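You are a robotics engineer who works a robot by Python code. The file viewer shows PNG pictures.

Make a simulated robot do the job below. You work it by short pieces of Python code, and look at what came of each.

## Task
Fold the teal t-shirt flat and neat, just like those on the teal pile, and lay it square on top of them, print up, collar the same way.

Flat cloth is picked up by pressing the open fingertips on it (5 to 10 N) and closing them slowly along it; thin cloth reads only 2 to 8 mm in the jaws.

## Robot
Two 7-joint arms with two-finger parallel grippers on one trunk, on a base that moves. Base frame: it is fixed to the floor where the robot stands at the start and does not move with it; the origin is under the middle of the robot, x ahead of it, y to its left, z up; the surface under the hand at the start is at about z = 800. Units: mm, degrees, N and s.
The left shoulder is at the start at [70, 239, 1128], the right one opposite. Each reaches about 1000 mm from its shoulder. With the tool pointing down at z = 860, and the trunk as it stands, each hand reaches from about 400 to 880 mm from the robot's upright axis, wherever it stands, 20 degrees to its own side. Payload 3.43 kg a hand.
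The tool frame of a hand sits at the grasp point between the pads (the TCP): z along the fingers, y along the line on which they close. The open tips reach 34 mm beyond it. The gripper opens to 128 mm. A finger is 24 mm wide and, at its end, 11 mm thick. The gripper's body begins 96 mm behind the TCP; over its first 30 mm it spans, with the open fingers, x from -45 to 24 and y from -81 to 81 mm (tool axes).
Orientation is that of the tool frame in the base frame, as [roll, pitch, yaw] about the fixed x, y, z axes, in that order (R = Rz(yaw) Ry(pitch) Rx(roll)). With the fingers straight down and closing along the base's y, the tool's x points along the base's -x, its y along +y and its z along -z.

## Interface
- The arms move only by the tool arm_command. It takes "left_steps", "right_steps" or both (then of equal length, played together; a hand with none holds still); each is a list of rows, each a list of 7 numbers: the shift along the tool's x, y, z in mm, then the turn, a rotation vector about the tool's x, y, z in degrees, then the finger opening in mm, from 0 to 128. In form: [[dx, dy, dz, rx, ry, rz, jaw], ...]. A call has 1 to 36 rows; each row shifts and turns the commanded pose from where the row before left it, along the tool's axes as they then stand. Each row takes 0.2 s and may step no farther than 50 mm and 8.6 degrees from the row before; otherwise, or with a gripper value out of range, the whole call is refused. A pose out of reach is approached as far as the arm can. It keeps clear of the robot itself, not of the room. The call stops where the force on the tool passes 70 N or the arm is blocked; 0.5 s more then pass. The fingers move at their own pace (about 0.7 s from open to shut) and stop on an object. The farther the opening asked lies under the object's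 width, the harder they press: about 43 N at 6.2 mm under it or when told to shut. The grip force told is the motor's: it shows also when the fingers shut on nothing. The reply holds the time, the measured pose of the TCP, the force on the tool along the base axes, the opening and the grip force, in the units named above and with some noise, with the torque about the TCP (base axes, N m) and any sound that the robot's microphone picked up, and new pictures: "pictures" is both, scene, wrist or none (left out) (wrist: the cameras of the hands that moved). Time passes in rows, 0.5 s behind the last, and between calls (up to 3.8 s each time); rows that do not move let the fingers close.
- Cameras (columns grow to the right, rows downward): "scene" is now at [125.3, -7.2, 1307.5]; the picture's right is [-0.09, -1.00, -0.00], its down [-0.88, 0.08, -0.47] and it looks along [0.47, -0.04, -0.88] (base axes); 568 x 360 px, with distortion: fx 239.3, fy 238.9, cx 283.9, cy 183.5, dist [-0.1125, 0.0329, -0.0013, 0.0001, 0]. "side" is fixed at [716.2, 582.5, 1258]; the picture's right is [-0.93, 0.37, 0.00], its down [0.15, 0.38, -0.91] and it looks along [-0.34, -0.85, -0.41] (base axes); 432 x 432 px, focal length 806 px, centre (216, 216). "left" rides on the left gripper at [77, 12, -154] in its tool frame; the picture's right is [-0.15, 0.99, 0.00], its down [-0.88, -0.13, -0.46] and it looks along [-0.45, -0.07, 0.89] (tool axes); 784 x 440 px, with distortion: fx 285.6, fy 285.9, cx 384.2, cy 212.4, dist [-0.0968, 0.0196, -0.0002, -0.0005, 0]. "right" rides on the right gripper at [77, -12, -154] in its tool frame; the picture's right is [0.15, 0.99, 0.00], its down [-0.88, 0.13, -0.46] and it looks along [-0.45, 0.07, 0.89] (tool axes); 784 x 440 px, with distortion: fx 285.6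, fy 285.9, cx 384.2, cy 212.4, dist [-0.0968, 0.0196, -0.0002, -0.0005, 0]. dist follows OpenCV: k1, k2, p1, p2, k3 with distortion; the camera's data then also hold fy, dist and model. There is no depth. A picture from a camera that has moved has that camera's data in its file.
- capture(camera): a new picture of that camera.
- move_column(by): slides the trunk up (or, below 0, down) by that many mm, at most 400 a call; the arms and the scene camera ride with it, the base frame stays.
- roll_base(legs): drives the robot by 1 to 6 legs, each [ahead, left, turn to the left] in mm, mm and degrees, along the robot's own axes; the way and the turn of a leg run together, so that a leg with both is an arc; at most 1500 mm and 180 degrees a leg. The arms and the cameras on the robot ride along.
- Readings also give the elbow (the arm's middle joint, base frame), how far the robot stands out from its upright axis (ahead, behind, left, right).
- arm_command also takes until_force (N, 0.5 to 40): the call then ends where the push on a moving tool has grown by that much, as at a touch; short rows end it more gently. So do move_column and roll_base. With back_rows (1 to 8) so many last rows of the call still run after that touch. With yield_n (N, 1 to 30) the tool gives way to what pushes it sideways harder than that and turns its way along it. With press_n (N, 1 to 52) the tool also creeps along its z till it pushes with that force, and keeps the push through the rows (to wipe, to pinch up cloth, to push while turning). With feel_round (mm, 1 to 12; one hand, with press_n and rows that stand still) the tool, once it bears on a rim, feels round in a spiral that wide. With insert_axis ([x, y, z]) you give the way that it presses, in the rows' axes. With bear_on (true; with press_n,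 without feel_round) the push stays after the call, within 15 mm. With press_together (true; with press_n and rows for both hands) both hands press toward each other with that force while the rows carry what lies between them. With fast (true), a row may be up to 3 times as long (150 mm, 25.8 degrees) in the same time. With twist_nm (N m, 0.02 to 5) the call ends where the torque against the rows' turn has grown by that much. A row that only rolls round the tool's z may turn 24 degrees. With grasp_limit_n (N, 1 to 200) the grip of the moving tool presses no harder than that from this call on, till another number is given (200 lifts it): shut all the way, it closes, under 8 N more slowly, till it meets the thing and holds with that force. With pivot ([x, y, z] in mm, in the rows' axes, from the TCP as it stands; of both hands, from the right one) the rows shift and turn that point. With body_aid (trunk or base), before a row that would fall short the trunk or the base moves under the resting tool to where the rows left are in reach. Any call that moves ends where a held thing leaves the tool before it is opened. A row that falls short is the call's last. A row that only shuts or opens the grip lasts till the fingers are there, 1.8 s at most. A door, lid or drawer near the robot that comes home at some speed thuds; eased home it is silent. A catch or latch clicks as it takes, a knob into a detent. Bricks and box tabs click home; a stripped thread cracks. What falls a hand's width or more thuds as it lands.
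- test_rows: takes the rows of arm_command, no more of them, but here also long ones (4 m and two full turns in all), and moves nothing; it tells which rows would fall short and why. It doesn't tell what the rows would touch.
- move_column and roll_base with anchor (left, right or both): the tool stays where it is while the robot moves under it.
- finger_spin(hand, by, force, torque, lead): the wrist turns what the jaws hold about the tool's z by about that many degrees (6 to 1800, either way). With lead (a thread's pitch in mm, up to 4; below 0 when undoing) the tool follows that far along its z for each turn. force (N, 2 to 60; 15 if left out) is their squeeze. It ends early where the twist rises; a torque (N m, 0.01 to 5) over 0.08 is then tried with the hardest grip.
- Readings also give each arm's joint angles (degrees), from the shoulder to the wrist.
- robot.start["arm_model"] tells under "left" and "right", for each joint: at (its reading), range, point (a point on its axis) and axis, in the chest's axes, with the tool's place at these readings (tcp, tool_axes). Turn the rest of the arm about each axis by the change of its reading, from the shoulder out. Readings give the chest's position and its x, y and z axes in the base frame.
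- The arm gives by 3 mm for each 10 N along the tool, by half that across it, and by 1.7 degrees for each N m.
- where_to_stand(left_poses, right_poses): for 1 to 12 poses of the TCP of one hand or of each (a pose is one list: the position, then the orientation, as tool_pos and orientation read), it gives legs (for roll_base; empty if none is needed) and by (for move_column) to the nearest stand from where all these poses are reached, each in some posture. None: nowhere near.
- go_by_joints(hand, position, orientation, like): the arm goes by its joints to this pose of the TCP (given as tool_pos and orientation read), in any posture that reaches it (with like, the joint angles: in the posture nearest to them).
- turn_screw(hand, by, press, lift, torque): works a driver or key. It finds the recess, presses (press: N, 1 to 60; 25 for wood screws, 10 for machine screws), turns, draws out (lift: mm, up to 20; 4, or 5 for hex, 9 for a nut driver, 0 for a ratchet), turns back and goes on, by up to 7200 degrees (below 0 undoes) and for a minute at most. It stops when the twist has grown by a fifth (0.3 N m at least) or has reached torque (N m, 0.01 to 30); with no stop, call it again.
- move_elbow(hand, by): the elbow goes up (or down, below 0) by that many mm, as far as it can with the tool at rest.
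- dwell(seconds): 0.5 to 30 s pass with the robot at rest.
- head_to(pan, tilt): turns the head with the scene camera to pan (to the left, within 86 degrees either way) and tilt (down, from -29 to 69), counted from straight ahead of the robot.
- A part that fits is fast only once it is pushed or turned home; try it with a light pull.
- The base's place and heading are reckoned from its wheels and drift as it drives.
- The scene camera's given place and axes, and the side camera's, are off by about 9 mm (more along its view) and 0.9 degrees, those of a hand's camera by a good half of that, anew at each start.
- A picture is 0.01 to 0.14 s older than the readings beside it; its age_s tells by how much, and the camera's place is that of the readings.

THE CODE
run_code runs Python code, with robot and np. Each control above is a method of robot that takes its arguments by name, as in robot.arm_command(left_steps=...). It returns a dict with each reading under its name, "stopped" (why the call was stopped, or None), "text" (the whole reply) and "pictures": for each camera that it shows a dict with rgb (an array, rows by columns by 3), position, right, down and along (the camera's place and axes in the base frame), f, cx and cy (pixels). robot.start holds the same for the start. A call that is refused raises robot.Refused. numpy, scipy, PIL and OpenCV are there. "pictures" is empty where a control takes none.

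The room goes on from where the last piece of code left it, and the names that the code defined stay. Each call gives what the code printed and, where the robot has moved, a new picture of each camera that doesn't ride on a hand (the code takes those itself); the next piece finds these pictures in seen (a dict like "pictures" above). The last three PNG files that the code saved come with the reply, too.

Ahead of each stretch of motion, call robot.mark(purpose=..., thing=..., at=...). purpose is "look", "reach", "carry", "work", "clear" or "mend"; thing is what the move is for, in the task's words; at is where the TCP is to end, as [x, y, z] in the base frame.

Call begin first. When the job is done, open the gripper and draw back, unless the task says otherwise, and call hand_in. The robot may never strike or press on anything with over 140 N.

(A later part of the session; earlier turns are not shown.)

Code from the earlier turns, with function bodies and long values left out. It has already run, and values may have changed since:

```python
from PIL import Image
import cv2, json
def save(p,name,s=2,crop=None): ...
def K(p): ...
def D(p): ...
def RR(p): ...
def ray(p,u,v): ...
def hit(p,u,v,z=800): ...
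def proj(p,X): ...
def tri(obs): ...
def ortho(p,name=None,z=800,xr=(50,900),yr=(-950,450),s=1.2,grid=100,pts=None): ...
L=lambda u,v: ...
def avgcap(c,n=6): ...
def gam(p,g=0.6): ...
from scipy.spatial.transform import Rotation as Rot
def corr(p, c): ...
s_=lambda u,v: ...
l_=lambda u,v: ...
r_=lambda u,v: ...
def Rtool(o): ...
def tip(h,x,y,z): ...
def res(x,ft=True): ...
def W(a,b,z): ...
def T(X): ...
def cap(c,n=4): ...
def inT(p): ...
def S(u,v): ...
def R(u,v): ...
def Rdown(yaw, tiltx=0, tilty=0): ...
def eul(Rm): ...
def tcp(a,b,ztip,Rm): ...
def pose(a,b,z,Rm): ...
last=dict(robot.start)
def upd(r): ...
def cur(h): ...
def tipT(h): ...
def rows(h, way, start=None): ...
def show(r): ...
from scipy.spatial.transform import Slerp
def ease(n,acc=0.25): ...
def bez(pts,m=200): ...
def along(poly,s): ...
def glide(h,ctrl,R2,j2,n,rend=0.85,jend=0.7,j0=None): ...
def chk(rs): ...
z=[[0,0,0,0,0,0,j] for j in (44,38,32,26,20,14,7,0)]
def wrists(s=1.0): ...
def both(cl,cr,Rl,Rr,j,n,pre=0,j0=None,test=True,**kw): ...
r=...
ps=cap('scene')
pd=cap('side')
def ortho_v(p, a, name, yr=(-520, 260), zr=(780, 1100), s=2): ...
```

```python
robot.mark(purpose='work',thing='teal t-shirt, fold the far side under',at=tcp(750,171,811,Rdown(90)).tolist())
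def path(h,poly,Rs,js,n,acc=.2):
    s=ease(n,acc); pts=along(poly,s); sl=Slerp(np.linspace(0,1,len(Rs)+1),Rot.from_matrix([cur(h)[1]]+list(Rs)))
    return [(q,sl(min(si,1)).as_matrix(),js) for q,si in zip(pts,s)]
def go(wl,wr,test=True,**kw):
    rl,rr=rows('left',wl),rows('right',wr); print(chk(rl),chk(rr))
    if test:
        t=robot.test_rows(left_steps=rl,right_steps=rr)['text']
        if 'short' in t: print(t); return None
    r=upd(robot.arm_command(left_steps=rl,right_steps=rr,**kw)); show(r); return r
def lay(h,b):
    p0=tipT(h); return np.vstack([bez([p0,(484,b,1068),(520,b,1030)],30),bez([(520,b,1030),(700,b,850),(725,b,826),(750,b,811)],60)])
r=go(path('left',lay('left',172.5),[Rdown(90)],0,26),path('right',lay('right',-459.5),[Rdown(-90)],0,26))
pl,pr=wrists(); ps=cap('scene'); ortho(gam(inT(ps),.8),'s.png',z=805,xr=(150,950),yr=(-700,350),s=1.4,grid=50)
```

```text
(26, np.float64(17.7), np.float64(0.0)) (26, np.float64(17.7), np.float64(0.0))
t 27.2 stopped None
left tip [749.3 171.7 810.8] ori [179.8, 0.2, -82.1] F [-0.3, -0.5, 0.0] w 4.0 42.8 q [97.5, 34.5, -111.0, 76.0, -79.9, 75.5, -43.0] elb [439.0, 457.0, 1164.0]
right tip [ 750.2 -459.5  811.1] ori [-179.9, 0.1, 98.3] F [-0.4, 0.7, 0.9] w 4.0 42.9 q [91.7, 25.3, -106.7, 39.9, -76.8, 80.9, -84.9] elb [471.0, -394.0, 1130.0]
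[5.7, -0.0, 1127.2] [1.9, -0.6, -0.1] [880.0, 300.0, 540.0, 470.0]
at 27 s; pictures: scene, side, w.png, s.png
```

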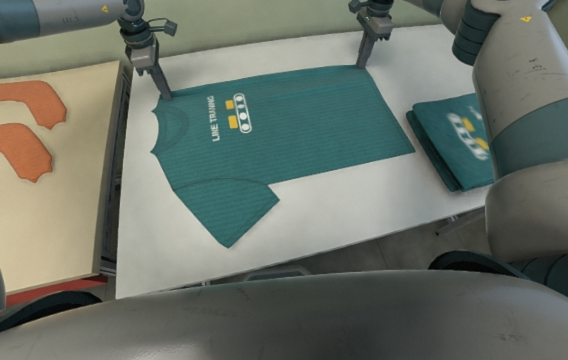

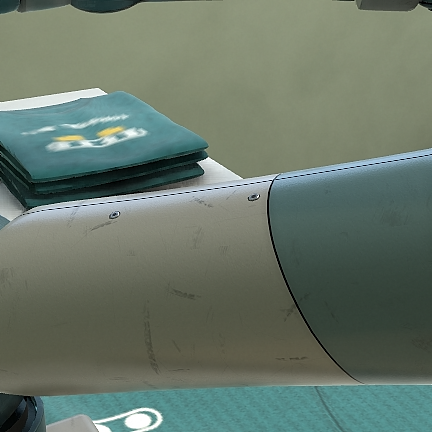

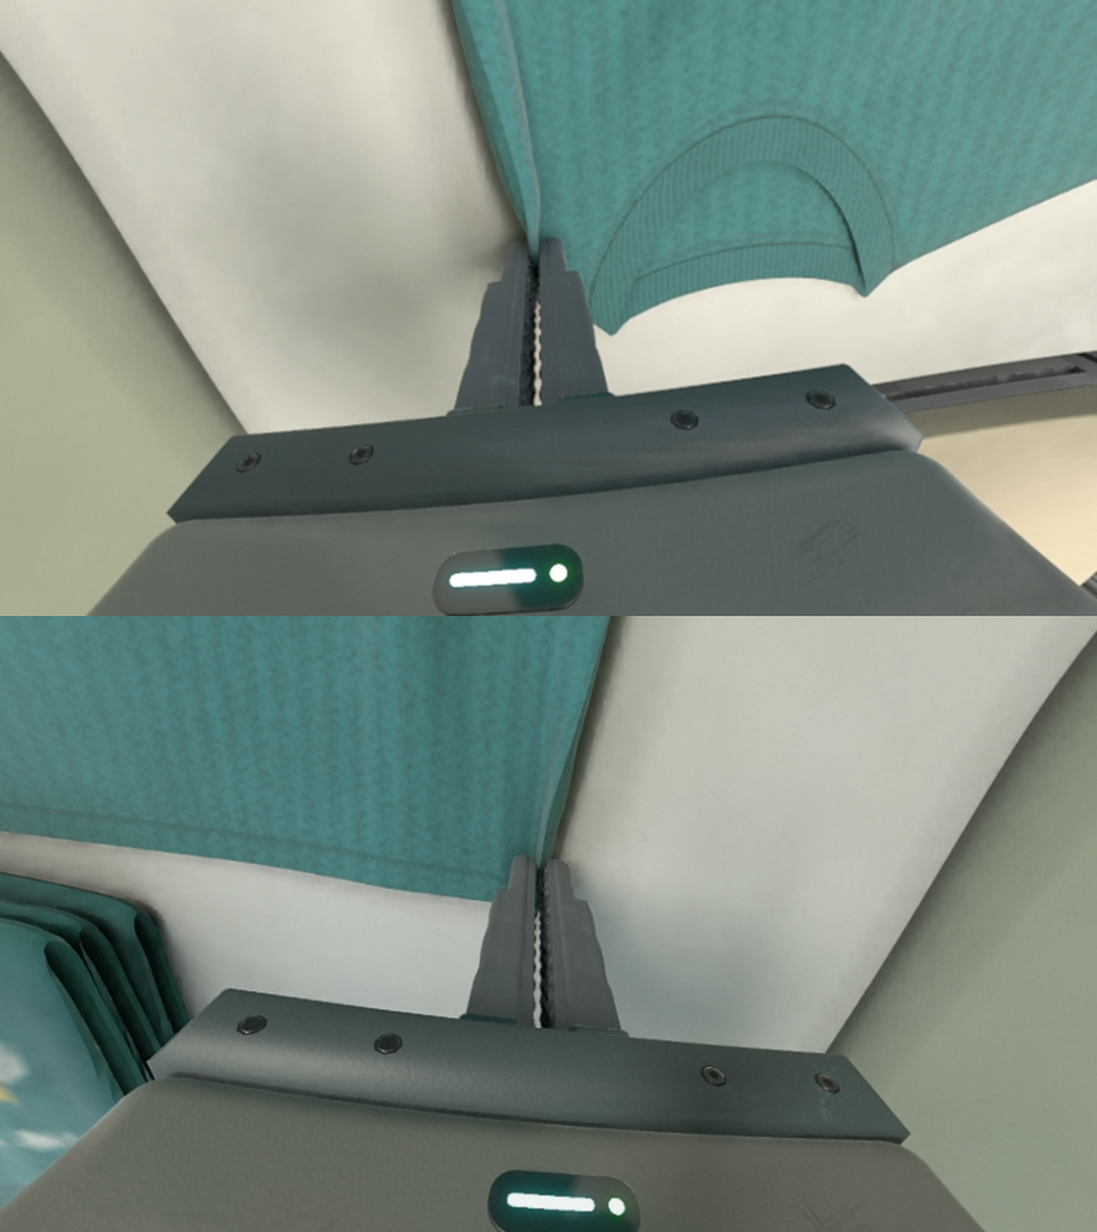

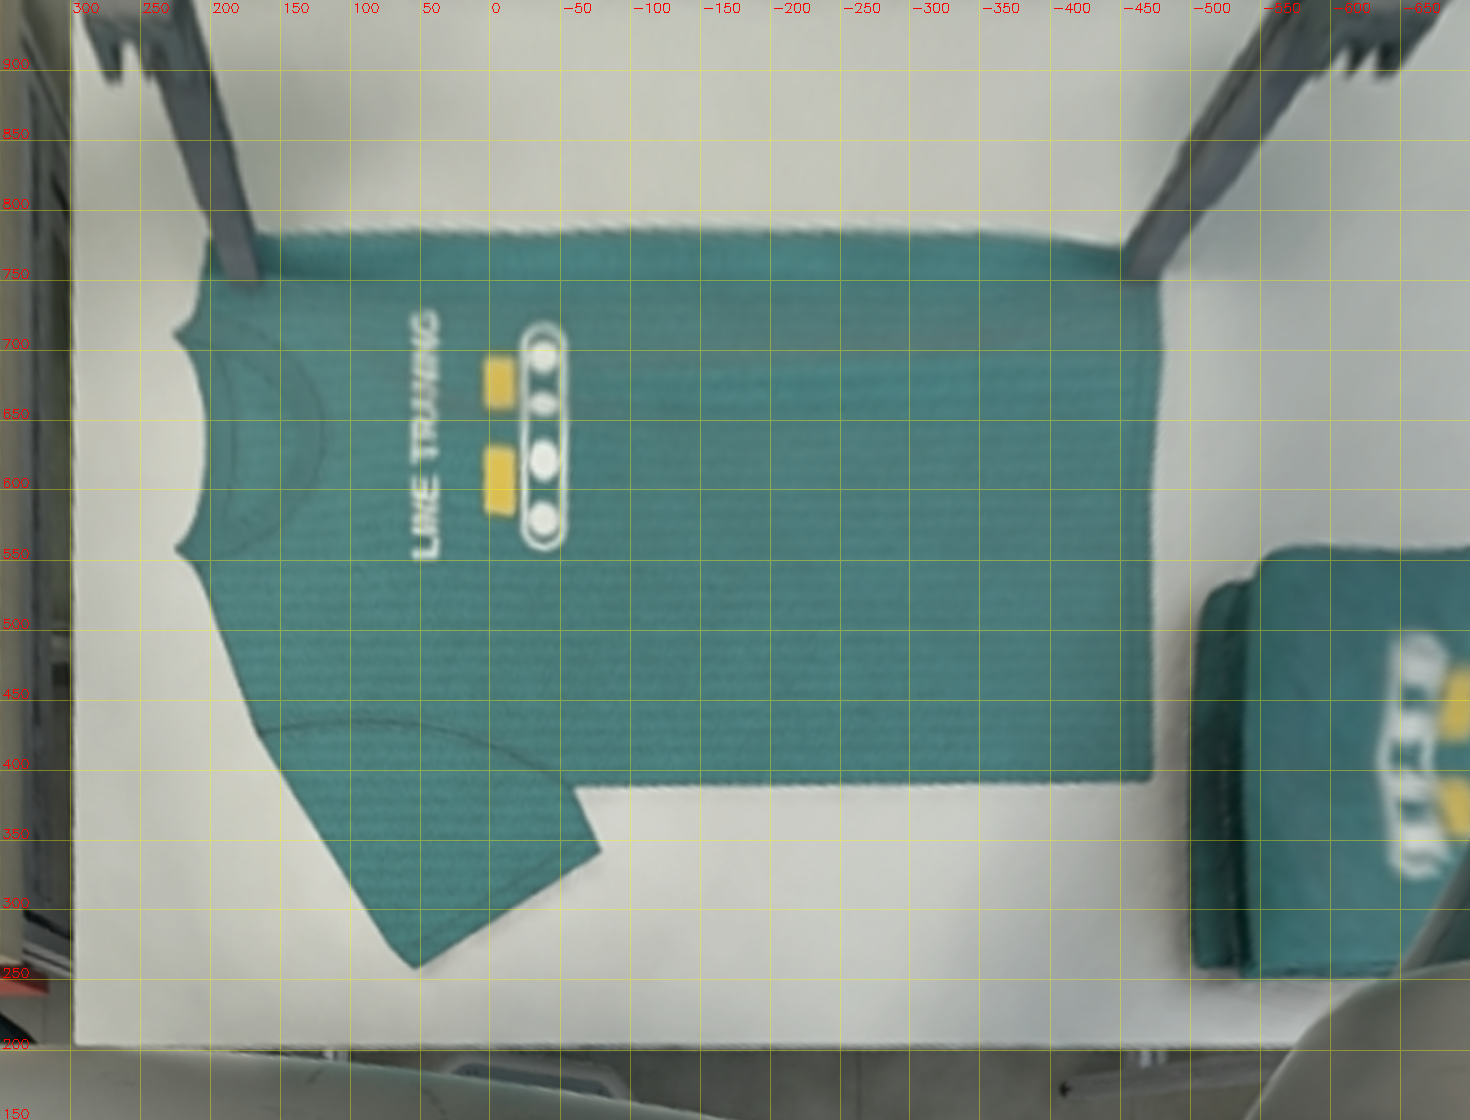

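```python
robot.mark(purpose='clear',thing='teal t-shirt, far fold',at=tcp(750,171,850,Rdown(90)).tolist())
def rel(h,Rm,d):
    p=tipT(h); d=np.array(d,float)
    return [(p,Rm,22),(p+d*.5+[0,0,4],Rm,30),(p+d+[0,0,16],Rm,38),(p+d+[0,0,34],Rm,46)]
def glide_from(p,R1,ctrl,R2,j1,j2,n,rend=.9,acc=.25):
    s=ease(n,acc); pts=along(bez([p]+list(ctrl)),s); sl=Slerp([0,1],Rot.from_matrix([R1,R2]))
    return [(q,sl(min(1,si/rend)).as_matrix(),float(j1+(j2-j1)*min(1,si/.6))) for q,si in zip(pts,s)]
wl=rel('left',Rdown(90),(4,0,0)); wr=rel('right',Rdown(-90),(4,0,0))
r=go(wl,wr)
robot.mark(purpose='reach',thing='teal t-shirt, near fold line at shoulder and hem',at=tcp(499,170,803,Rdown(90)).tolist())
r=both([(750,171,900),(499,170,900),(499,170,835)],[(750,-457,900),(499,-452,900),(499,-452,835)],Rdown(90),Rdown(-90),50,12)
pl,pr=wrists(); ps=cap('scene'); ortho(gam(inT(ps),.8),'s.png',z=805,xr=(150,950),yr=(-700,350),s=1.4,grid=50)
a=ortho(inT(pl),None,z=804,xr=(350,850),yr=(-50,300),s=2,grid=50,pts=[(499-25,170),(499+25,170)]); b=ortho(inT(pr),None,z=804,xr=(350,850),yr=(-600,-250),s=2,grid=50,pts=[(499-25,-452),(499+25,-452)])
Image.fromarray(np.hstack([a,b])).save('c.png')
```

```text
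(4, np.float64(18.0), np.float64(0.4)) (4, np.float64(18.0), np.float64(0.2))
t 28.5 stopped None
left tip [753.9 172.5 844.4] ori [-180.0, -0.2, -82.1] F [0.0, 0.3, 0.0] w 45.9 0.0 q [99.7, 34.8, -109.7, 75.6, -78.6, 78.1, -43.9] elb [436.0, 459.0, 1179.0]
right tip [ 754.6 -459.5  845.1] ori [179.8, 0.1, 98.3] F [0.1, -0.6, 0.4] w 45.9 0.1 q [94.1, 24.9, -106.1, 39.1, -76.6, 83.5, -85.3] elb [471.0, -391.0, 1148.0]
[5.9, -0.0, 1127.1] [1.9, -0.6, -0.1] [880.0, 300.0, 540.0, 460.0]
(12, np.float64(32.0), np.float64(0.0)) (12, np.float64(32.1), np.float64(0.0))
t 32.1 stopped None
left tip [498.4 168.6 835.2] ori [-179.9, 0.0, -81.7] F [0.1, -0.1, 0.1] w 49.0 0.1 q [106.0, 49.8, -114.1, 129.3, -89.7, 74.4, -4.3] elb [362.0, 547.0, 1197.0]
right tip [ 498.3 -451.3  835.7] ori [-179.9, 0.0, 97.9] F [0.3, -0.4, 0.6] w 49.0 0.0 q [104.9, 59.9, -113.3, 109.0, -86.3, 77.8, -50.7] elb [306.0, -595.0, 1177.0]
[4.2, -0.4, 1126.9] [1.9, -0.6, -0.1] [620.0, 300.0, 630.0, 680.0]
at 32 s; pictures: scene, side, w.png, s.png, c.png
```

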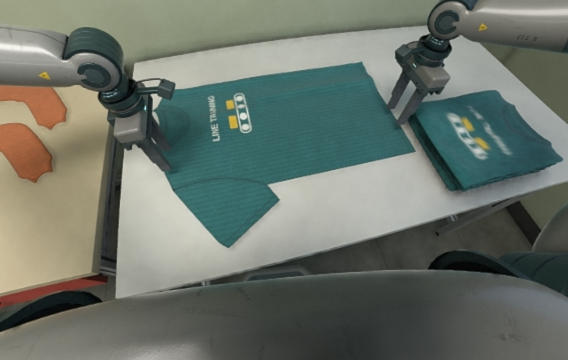

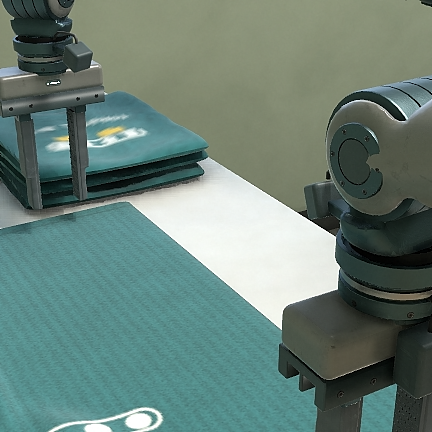

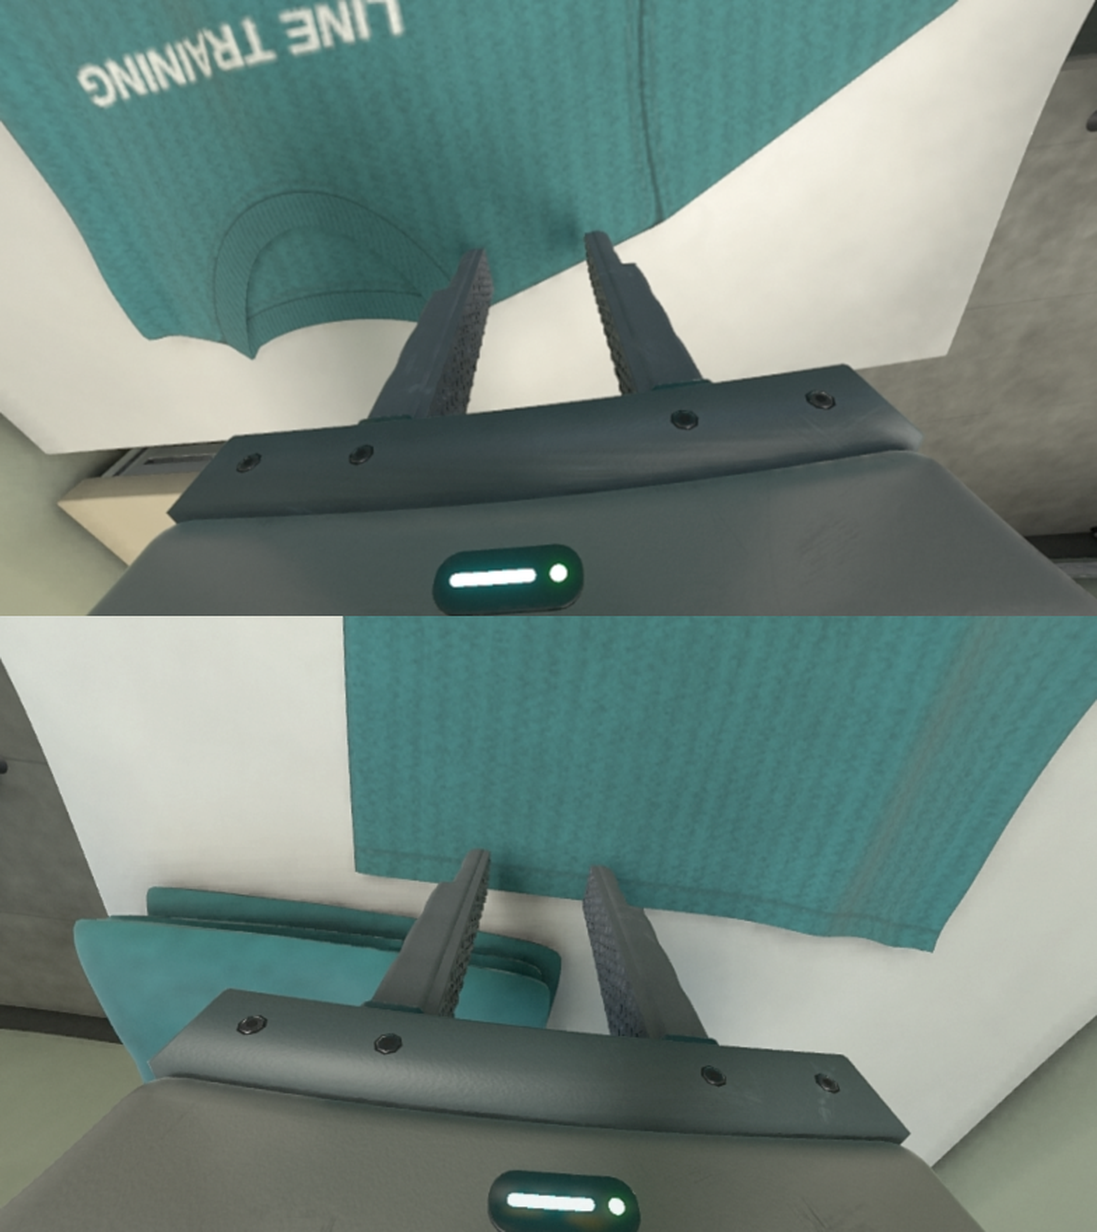

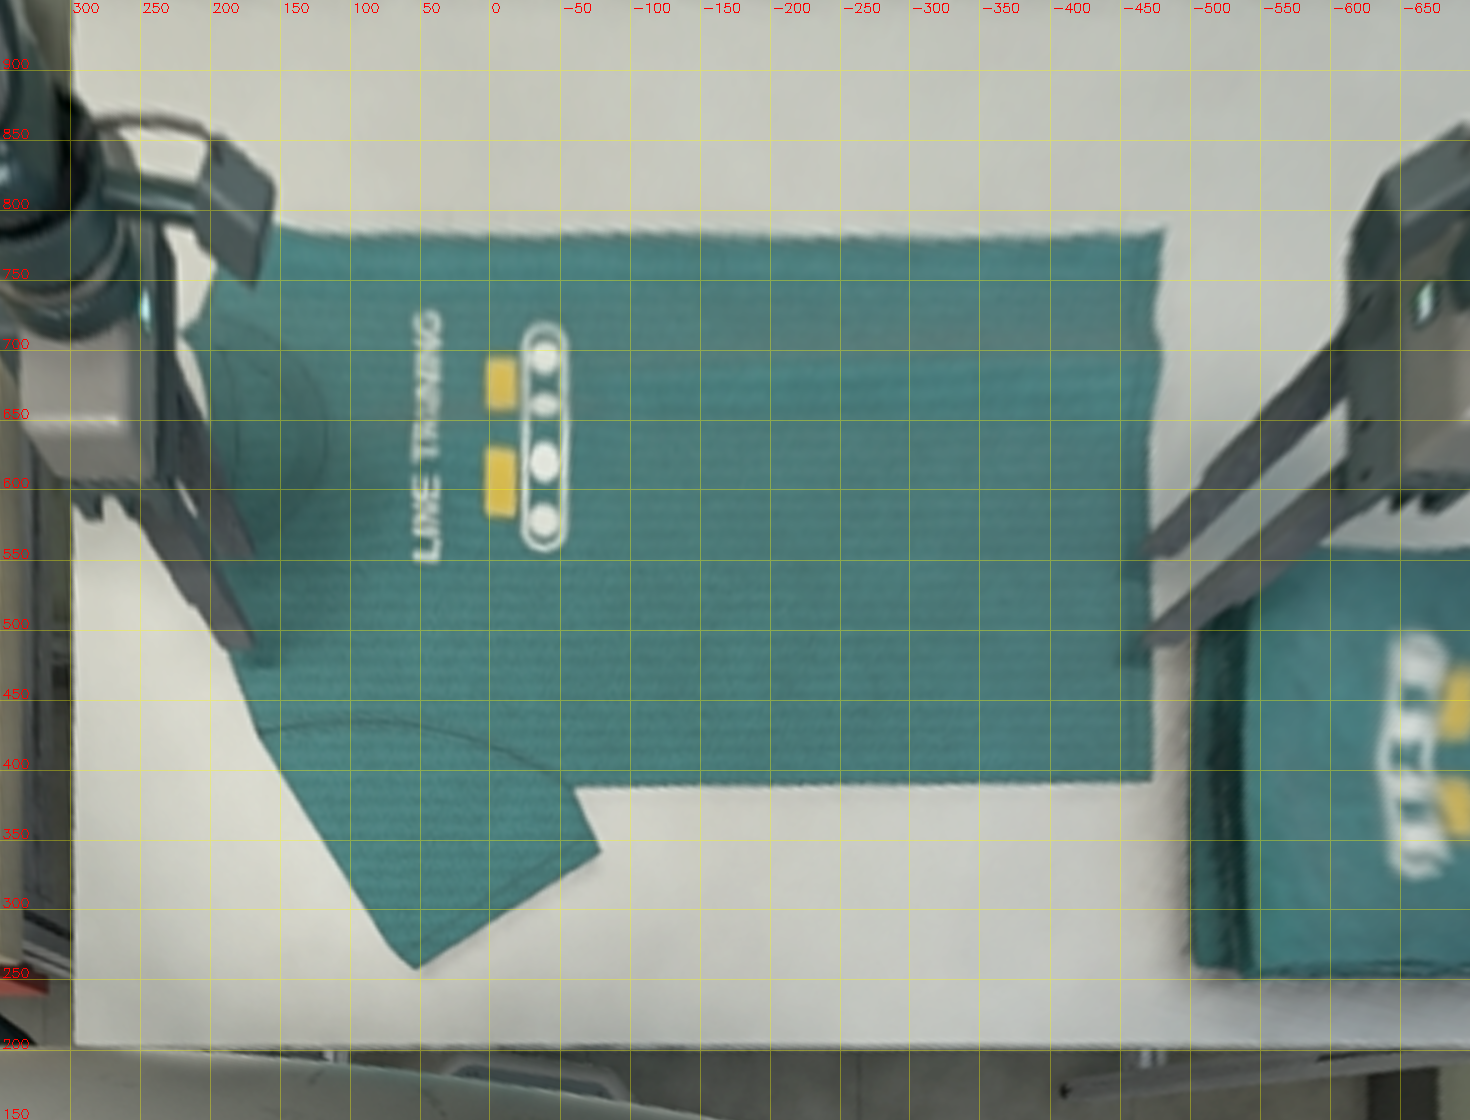

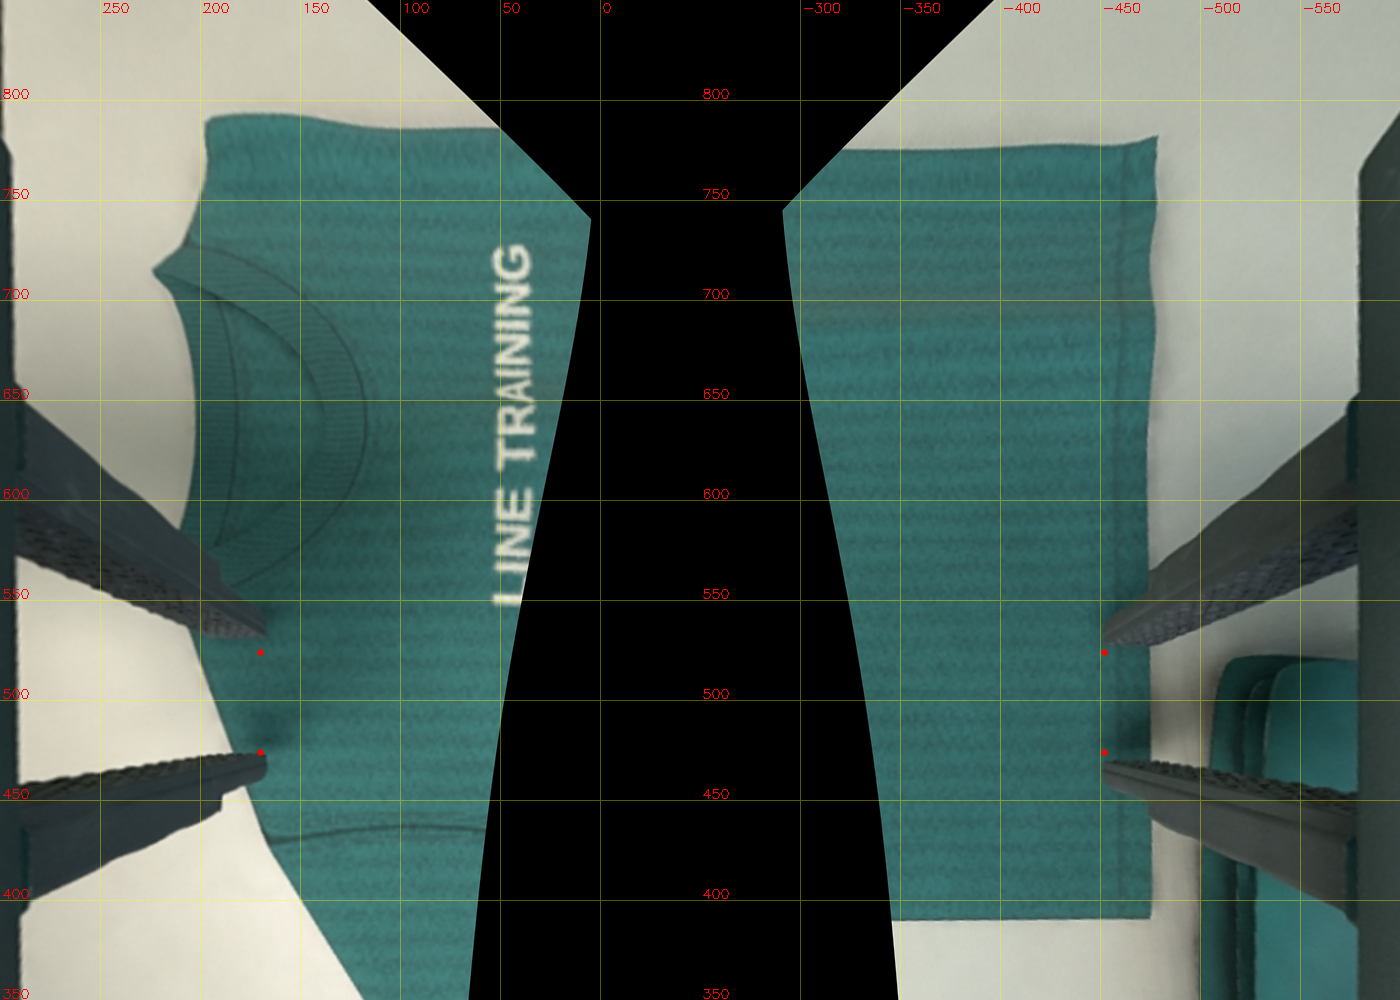

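```python
r=both([(501,169,809)],[(501,-457,809)],Rdown(90),Rdown(-90),50,3,j0=49)
robot.mark(purpose='work',thing='teal t-shirt, pinch the near fold line',at=tcp(501,169,802,Rdown(90)).tolist())
z=[[0,0,0,0,0,0,49]]*6+[[0,0,0,0,0,0,j] for j in (42,35,28,21,14,7,0)]
r=upd(robot.arm_command(left_steps=z,right_steps=z,press_n=7)); show(r)
pl,pr=wrists(); ps=cap('scene'); ortho(gam(inT(ps),.8),'s.png',z=805,xr=(150,950),yr=(-700,350),s=1.4,grid=50)
```

```text
(3, np.float64(11.7), np.float64(0.1)) (3, np.float64(12.2), np.float64(0.2))
t 33.3 stopped None
left tip [500.7 168.8 808.8] ori [-179.9, 0.1, -81.7] F [0.3, -0.6, 0.4] w 49.0 0.0 q [102.9, 49.4, -115.0, 128.5, -93.2, 72.9, -3.9] elb [367.0, 545.0, 1181.0]
right tip [ 500.9 -456.8  808.7] ori [-179.8, -0.1, 98.4] F [0.0, 0.1, 0.6] w 49.0 0.0 q [102.0, 59.7, -113.8, 107.6, -88.2, 75.4, -52.0] elb [309.0, -594.0, 1165.0]
[4.2, -0.4, 1126.9] [1.9, -0.6, -0.1] [630.0, 300.0, 620.0, 680.0]
t 41.9 stopped None
left tip [501.3 168.5 802.4] ori [-180.0, -0.1, -81.7] F [0.4, -0.6, 6.6] w 4.0 43.2 q [101.8, 49.4, -114.8, 128.0, -93.9, 72.6, -4.1] elb [368.0, 545.0, 1175.0]
right tip [ 501.8 -456.5  802.8] ori [179.8, 0.0, 98.3] F [-0.8, -0.6, 7.6] w 5.6 6.7 q [101.1, 59.6, -113.5, 107.5, -89.1, 74.8, -51.7] elb [310.0, -594.0, 1161.0]
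[3.1, -0.4, 1127.0] [1.9, -0.6, -0.1] [630.0, 300.0, 620.0, 680.0]
at 42 s; pictures: scene, side, w.png, s.png
```

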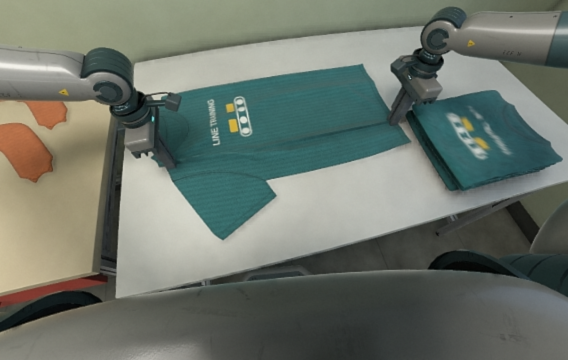

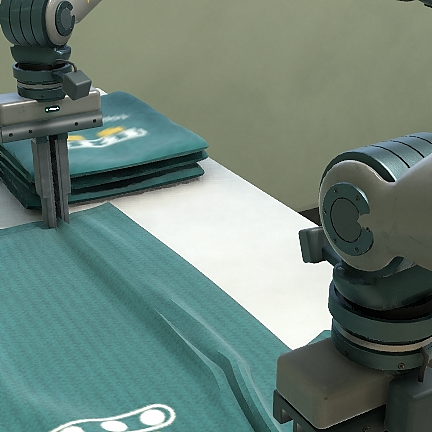

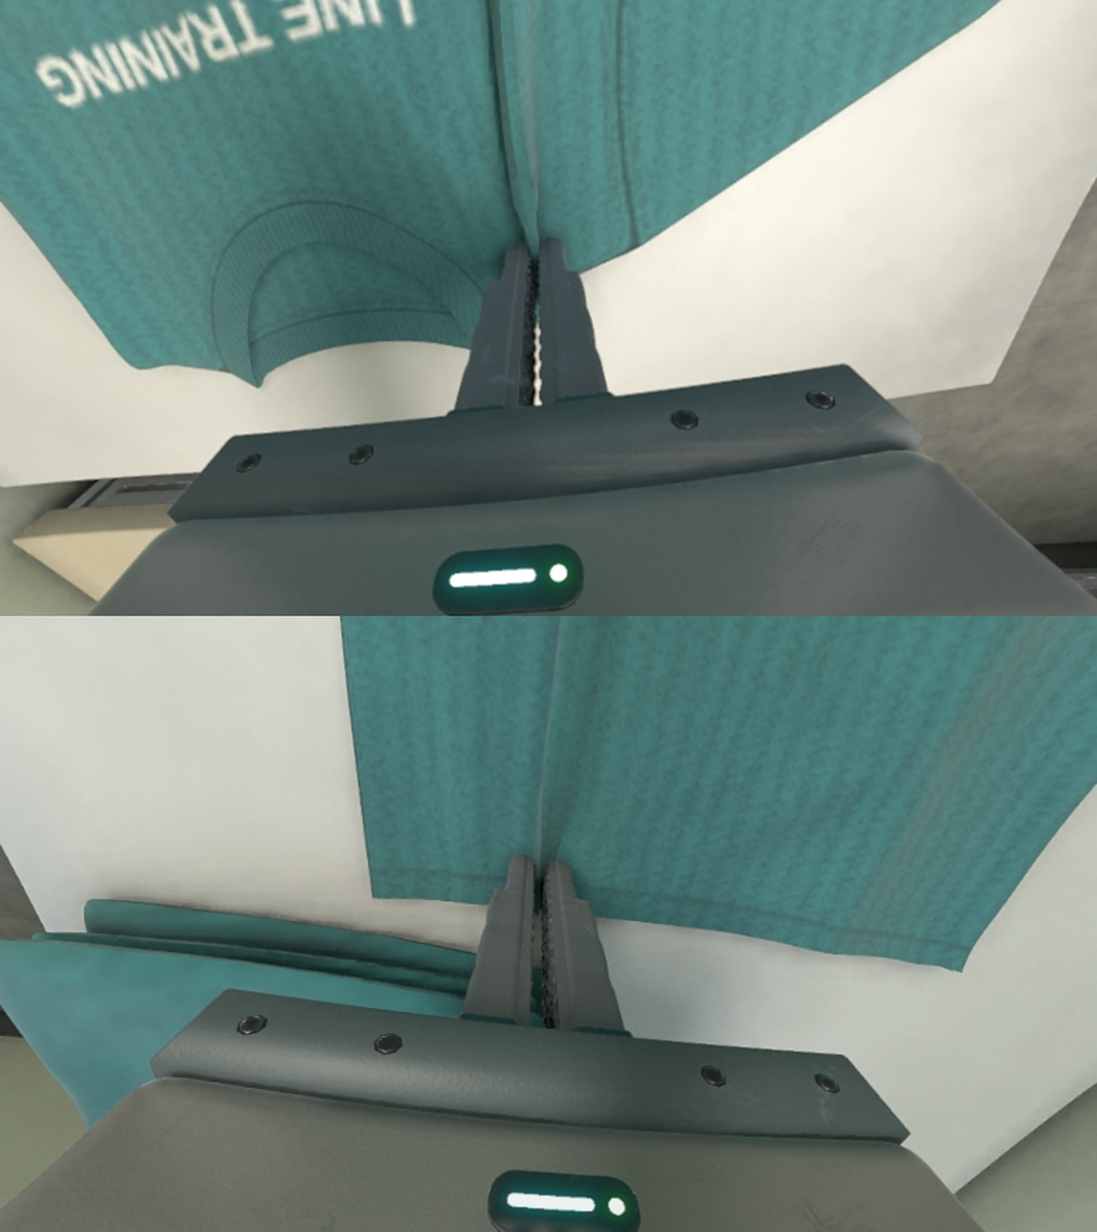

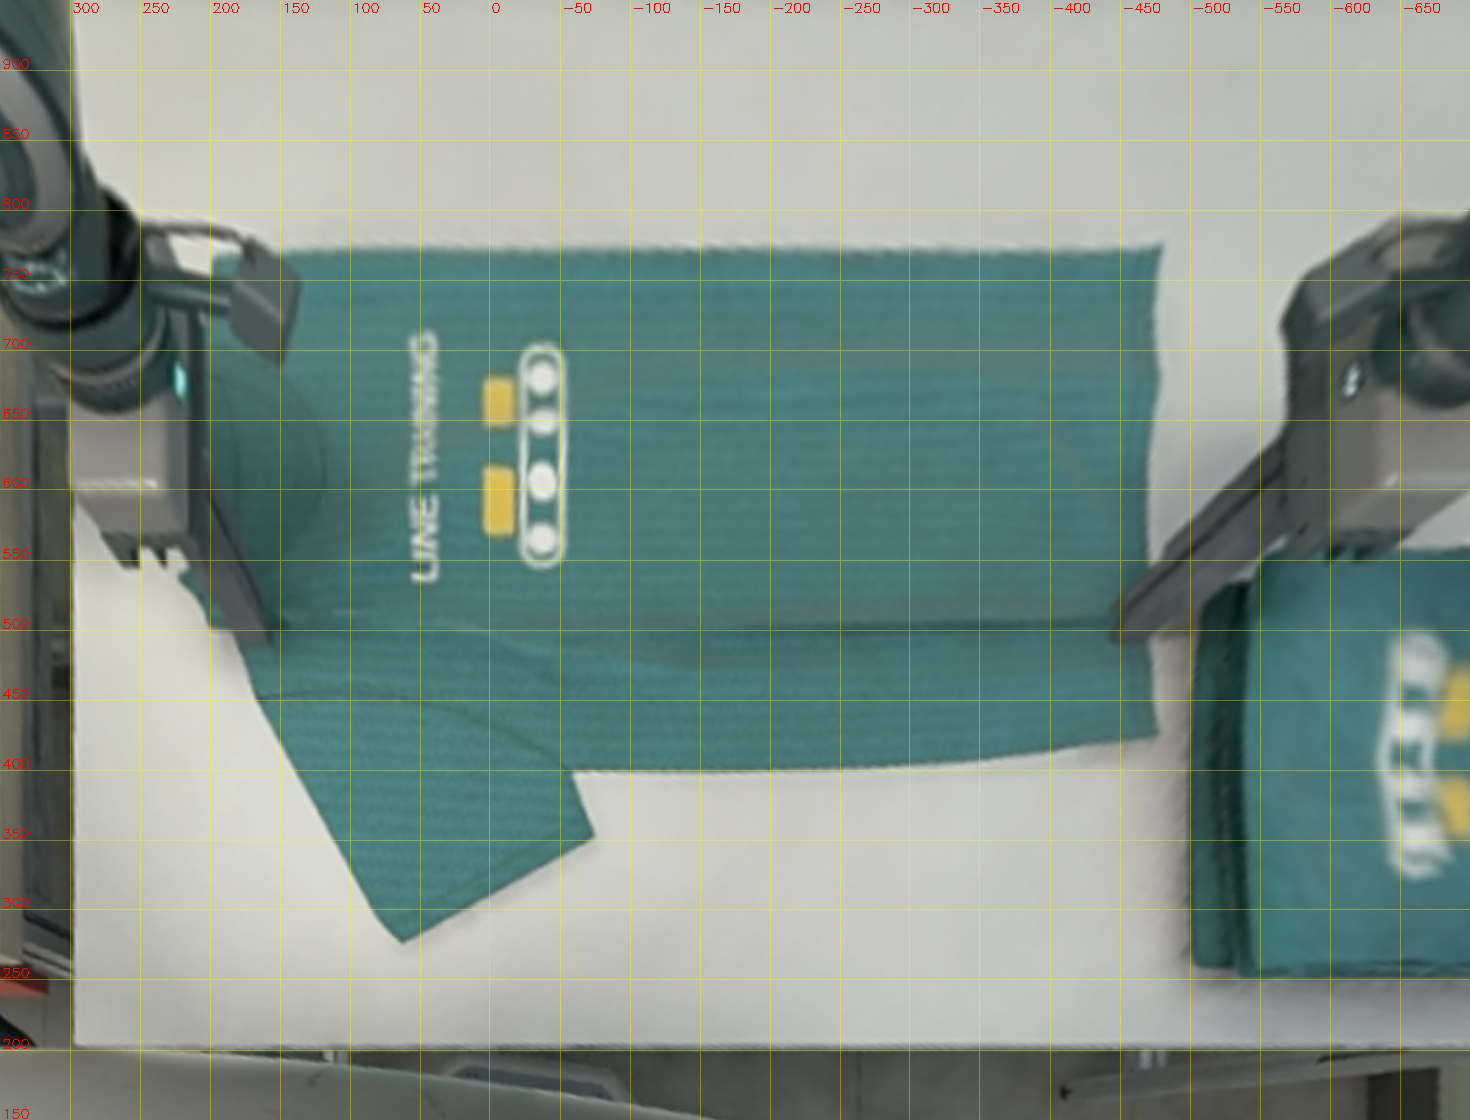

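```python
robot.mark(purpose='work',thing='teal t-shirt, fold the near side under',at=tcp(762,172,1052,Rdown(90,15)).tolist())
r=both([(510,170,850),(640,172,950),(762,172,1052)],[(510,-457,850),(640,-460,950),(762,-460,1052)],Rdown(90,15),Rdown(-90,-15),0,22,pre=1,j0=0)
pl,pr=wrists(); ps=cap('scene'); save(gam(ps,.7),'s.png',3,(60,0,568,310))
```

```text
(23, np.float64(21.6), np.float64(1.1)) (23, np.float64(21.5), np.float64(1.1))
t 47.3 stopped None
left tip [ 761.9  172.  1048.4] ori [-165.1, 0.2, -81.8] F [1.0, -1.1, -0.2] w 4.0 43.0 q [115.8, 38.3, -103.9, 84.4, -82.5, 85.4, -37.4] elb [394.0, 480.0, 1276.0]
right tip [ 763.  -460.6 1047.2] ori [165.1, 0.1, 98.3] F [-0.8, 1.4, -0.6] w 5.3 5.6 q [109.7, 33.2, -100.9, 55.0, -80.1, 84.8, -77.1] elb [426.0, -447.0, 1249.0]
[5.7, -0.1, 1127.9] [1.9, -0.6, -0.1] [850.0, 300.0, 560.0, 520.0]
at 48 s; pictures: scene, side, w.png, s.png
```

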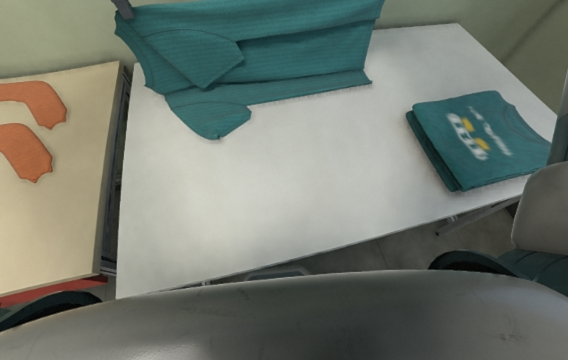

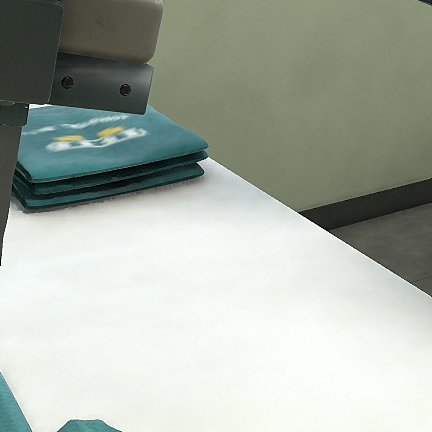

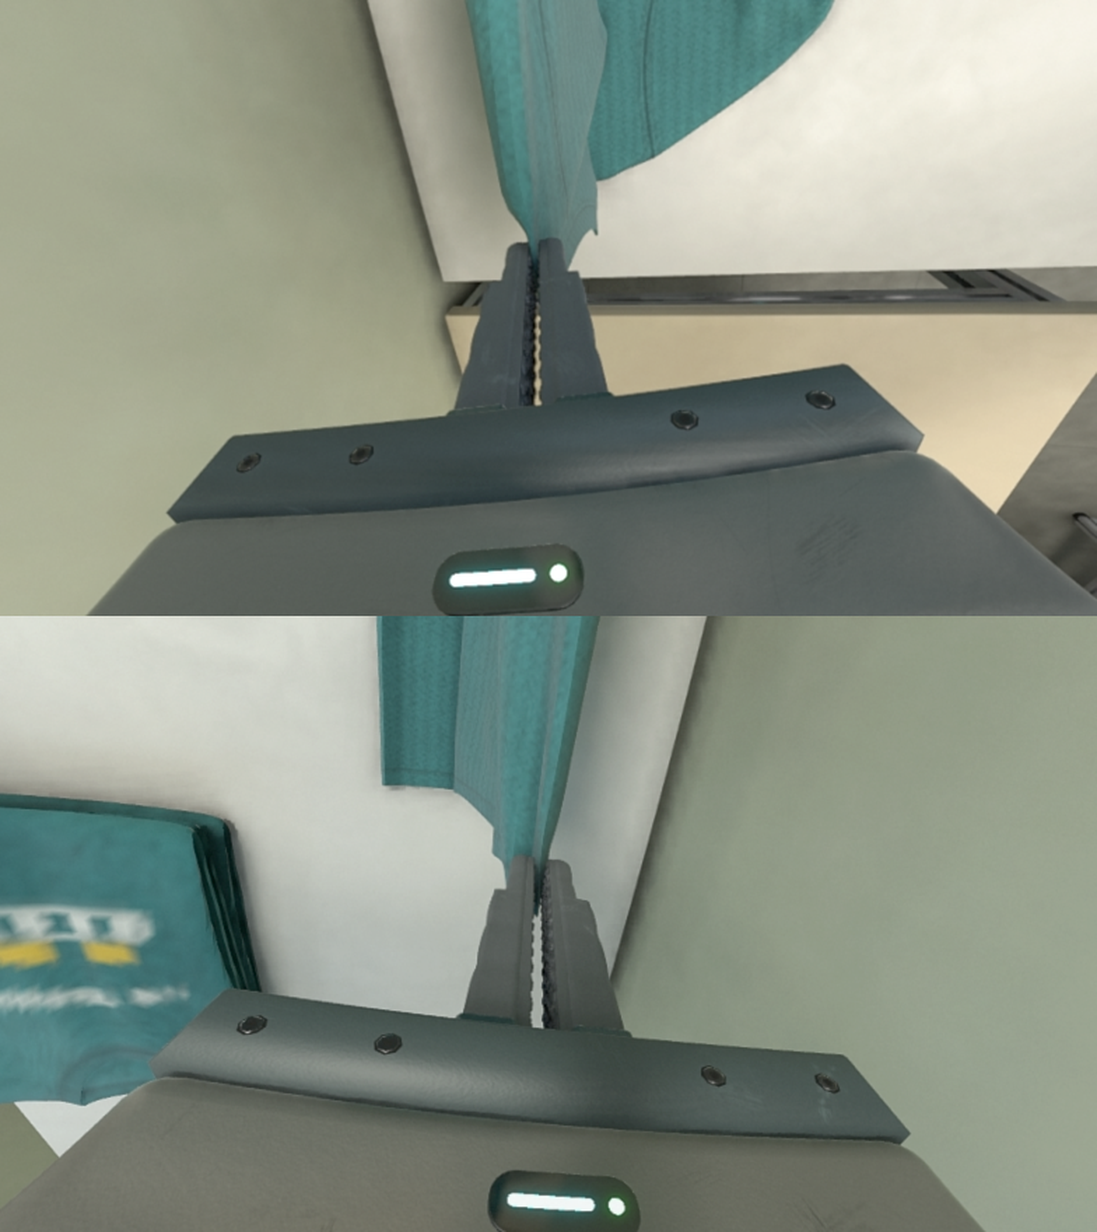

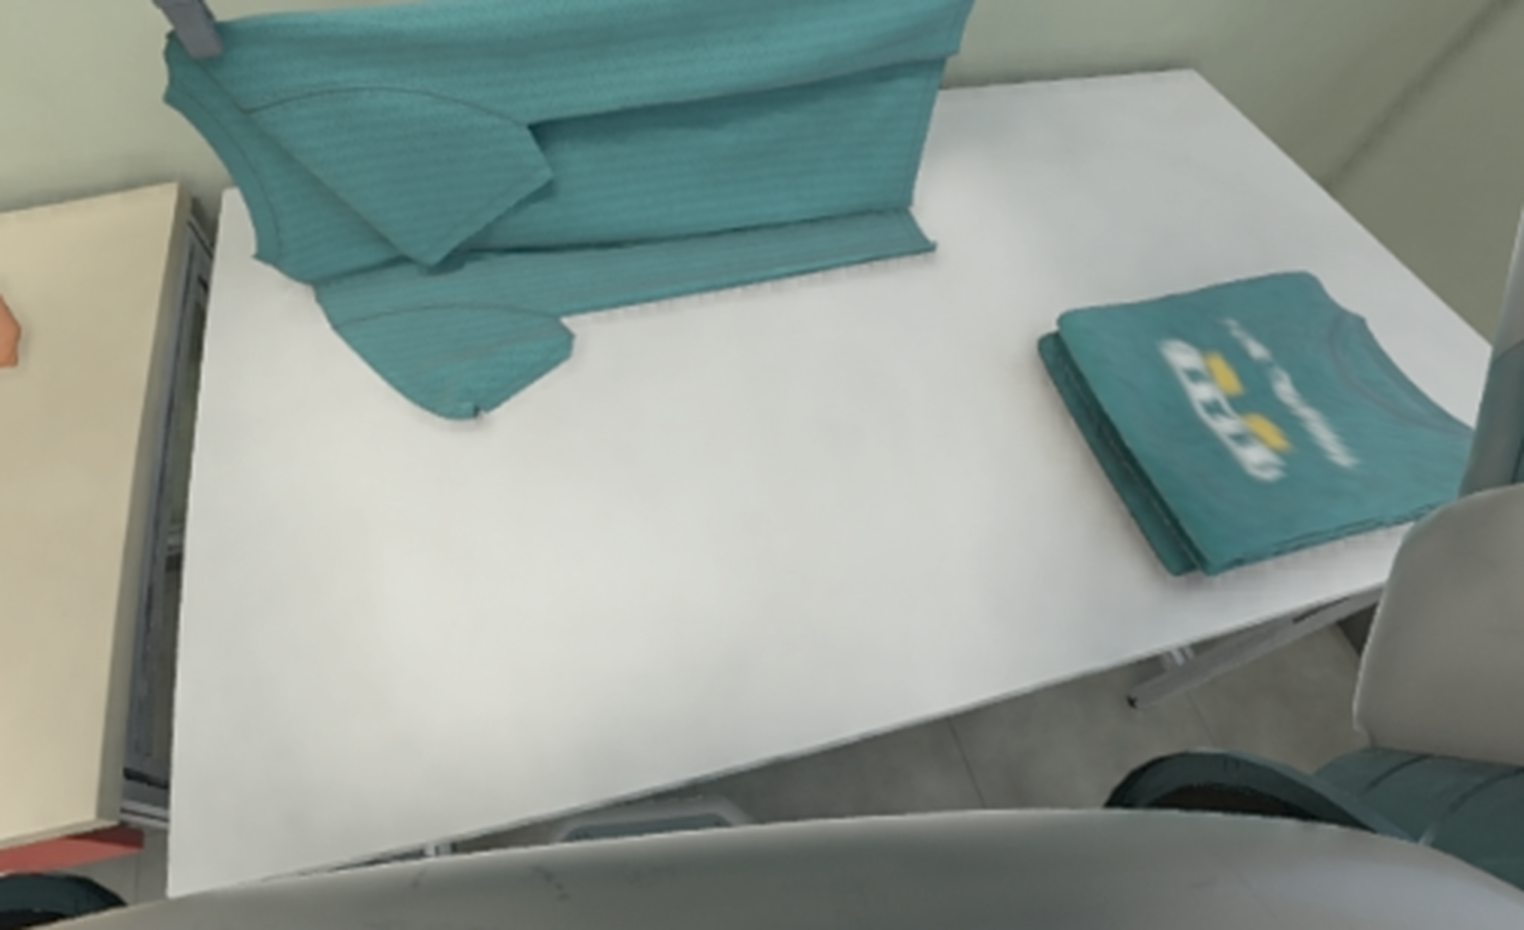

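```python
ps=cap('scene',8)
ortho(gam(inT(ps),.7),'a.png',z=804,xr=(480,880),yr=(-560,260),s=2,grid=50)
ortho_v(ps,755,'b.png')
a=ortho(gam(inT(pl),.7),None,z=804,xr=(480,880),yr=(-100,260),s=2.2,grid=50); b=ortho(gam(inT(pr),.7),None,z=804,xr=(480,880),yr=(-560,-200),s=2.2,grid=50)
Image.fromarray(np.hstack([a,b])).save('c.png')
```

```text
at 48 s; pictures: a.png, b.png, c.png
```

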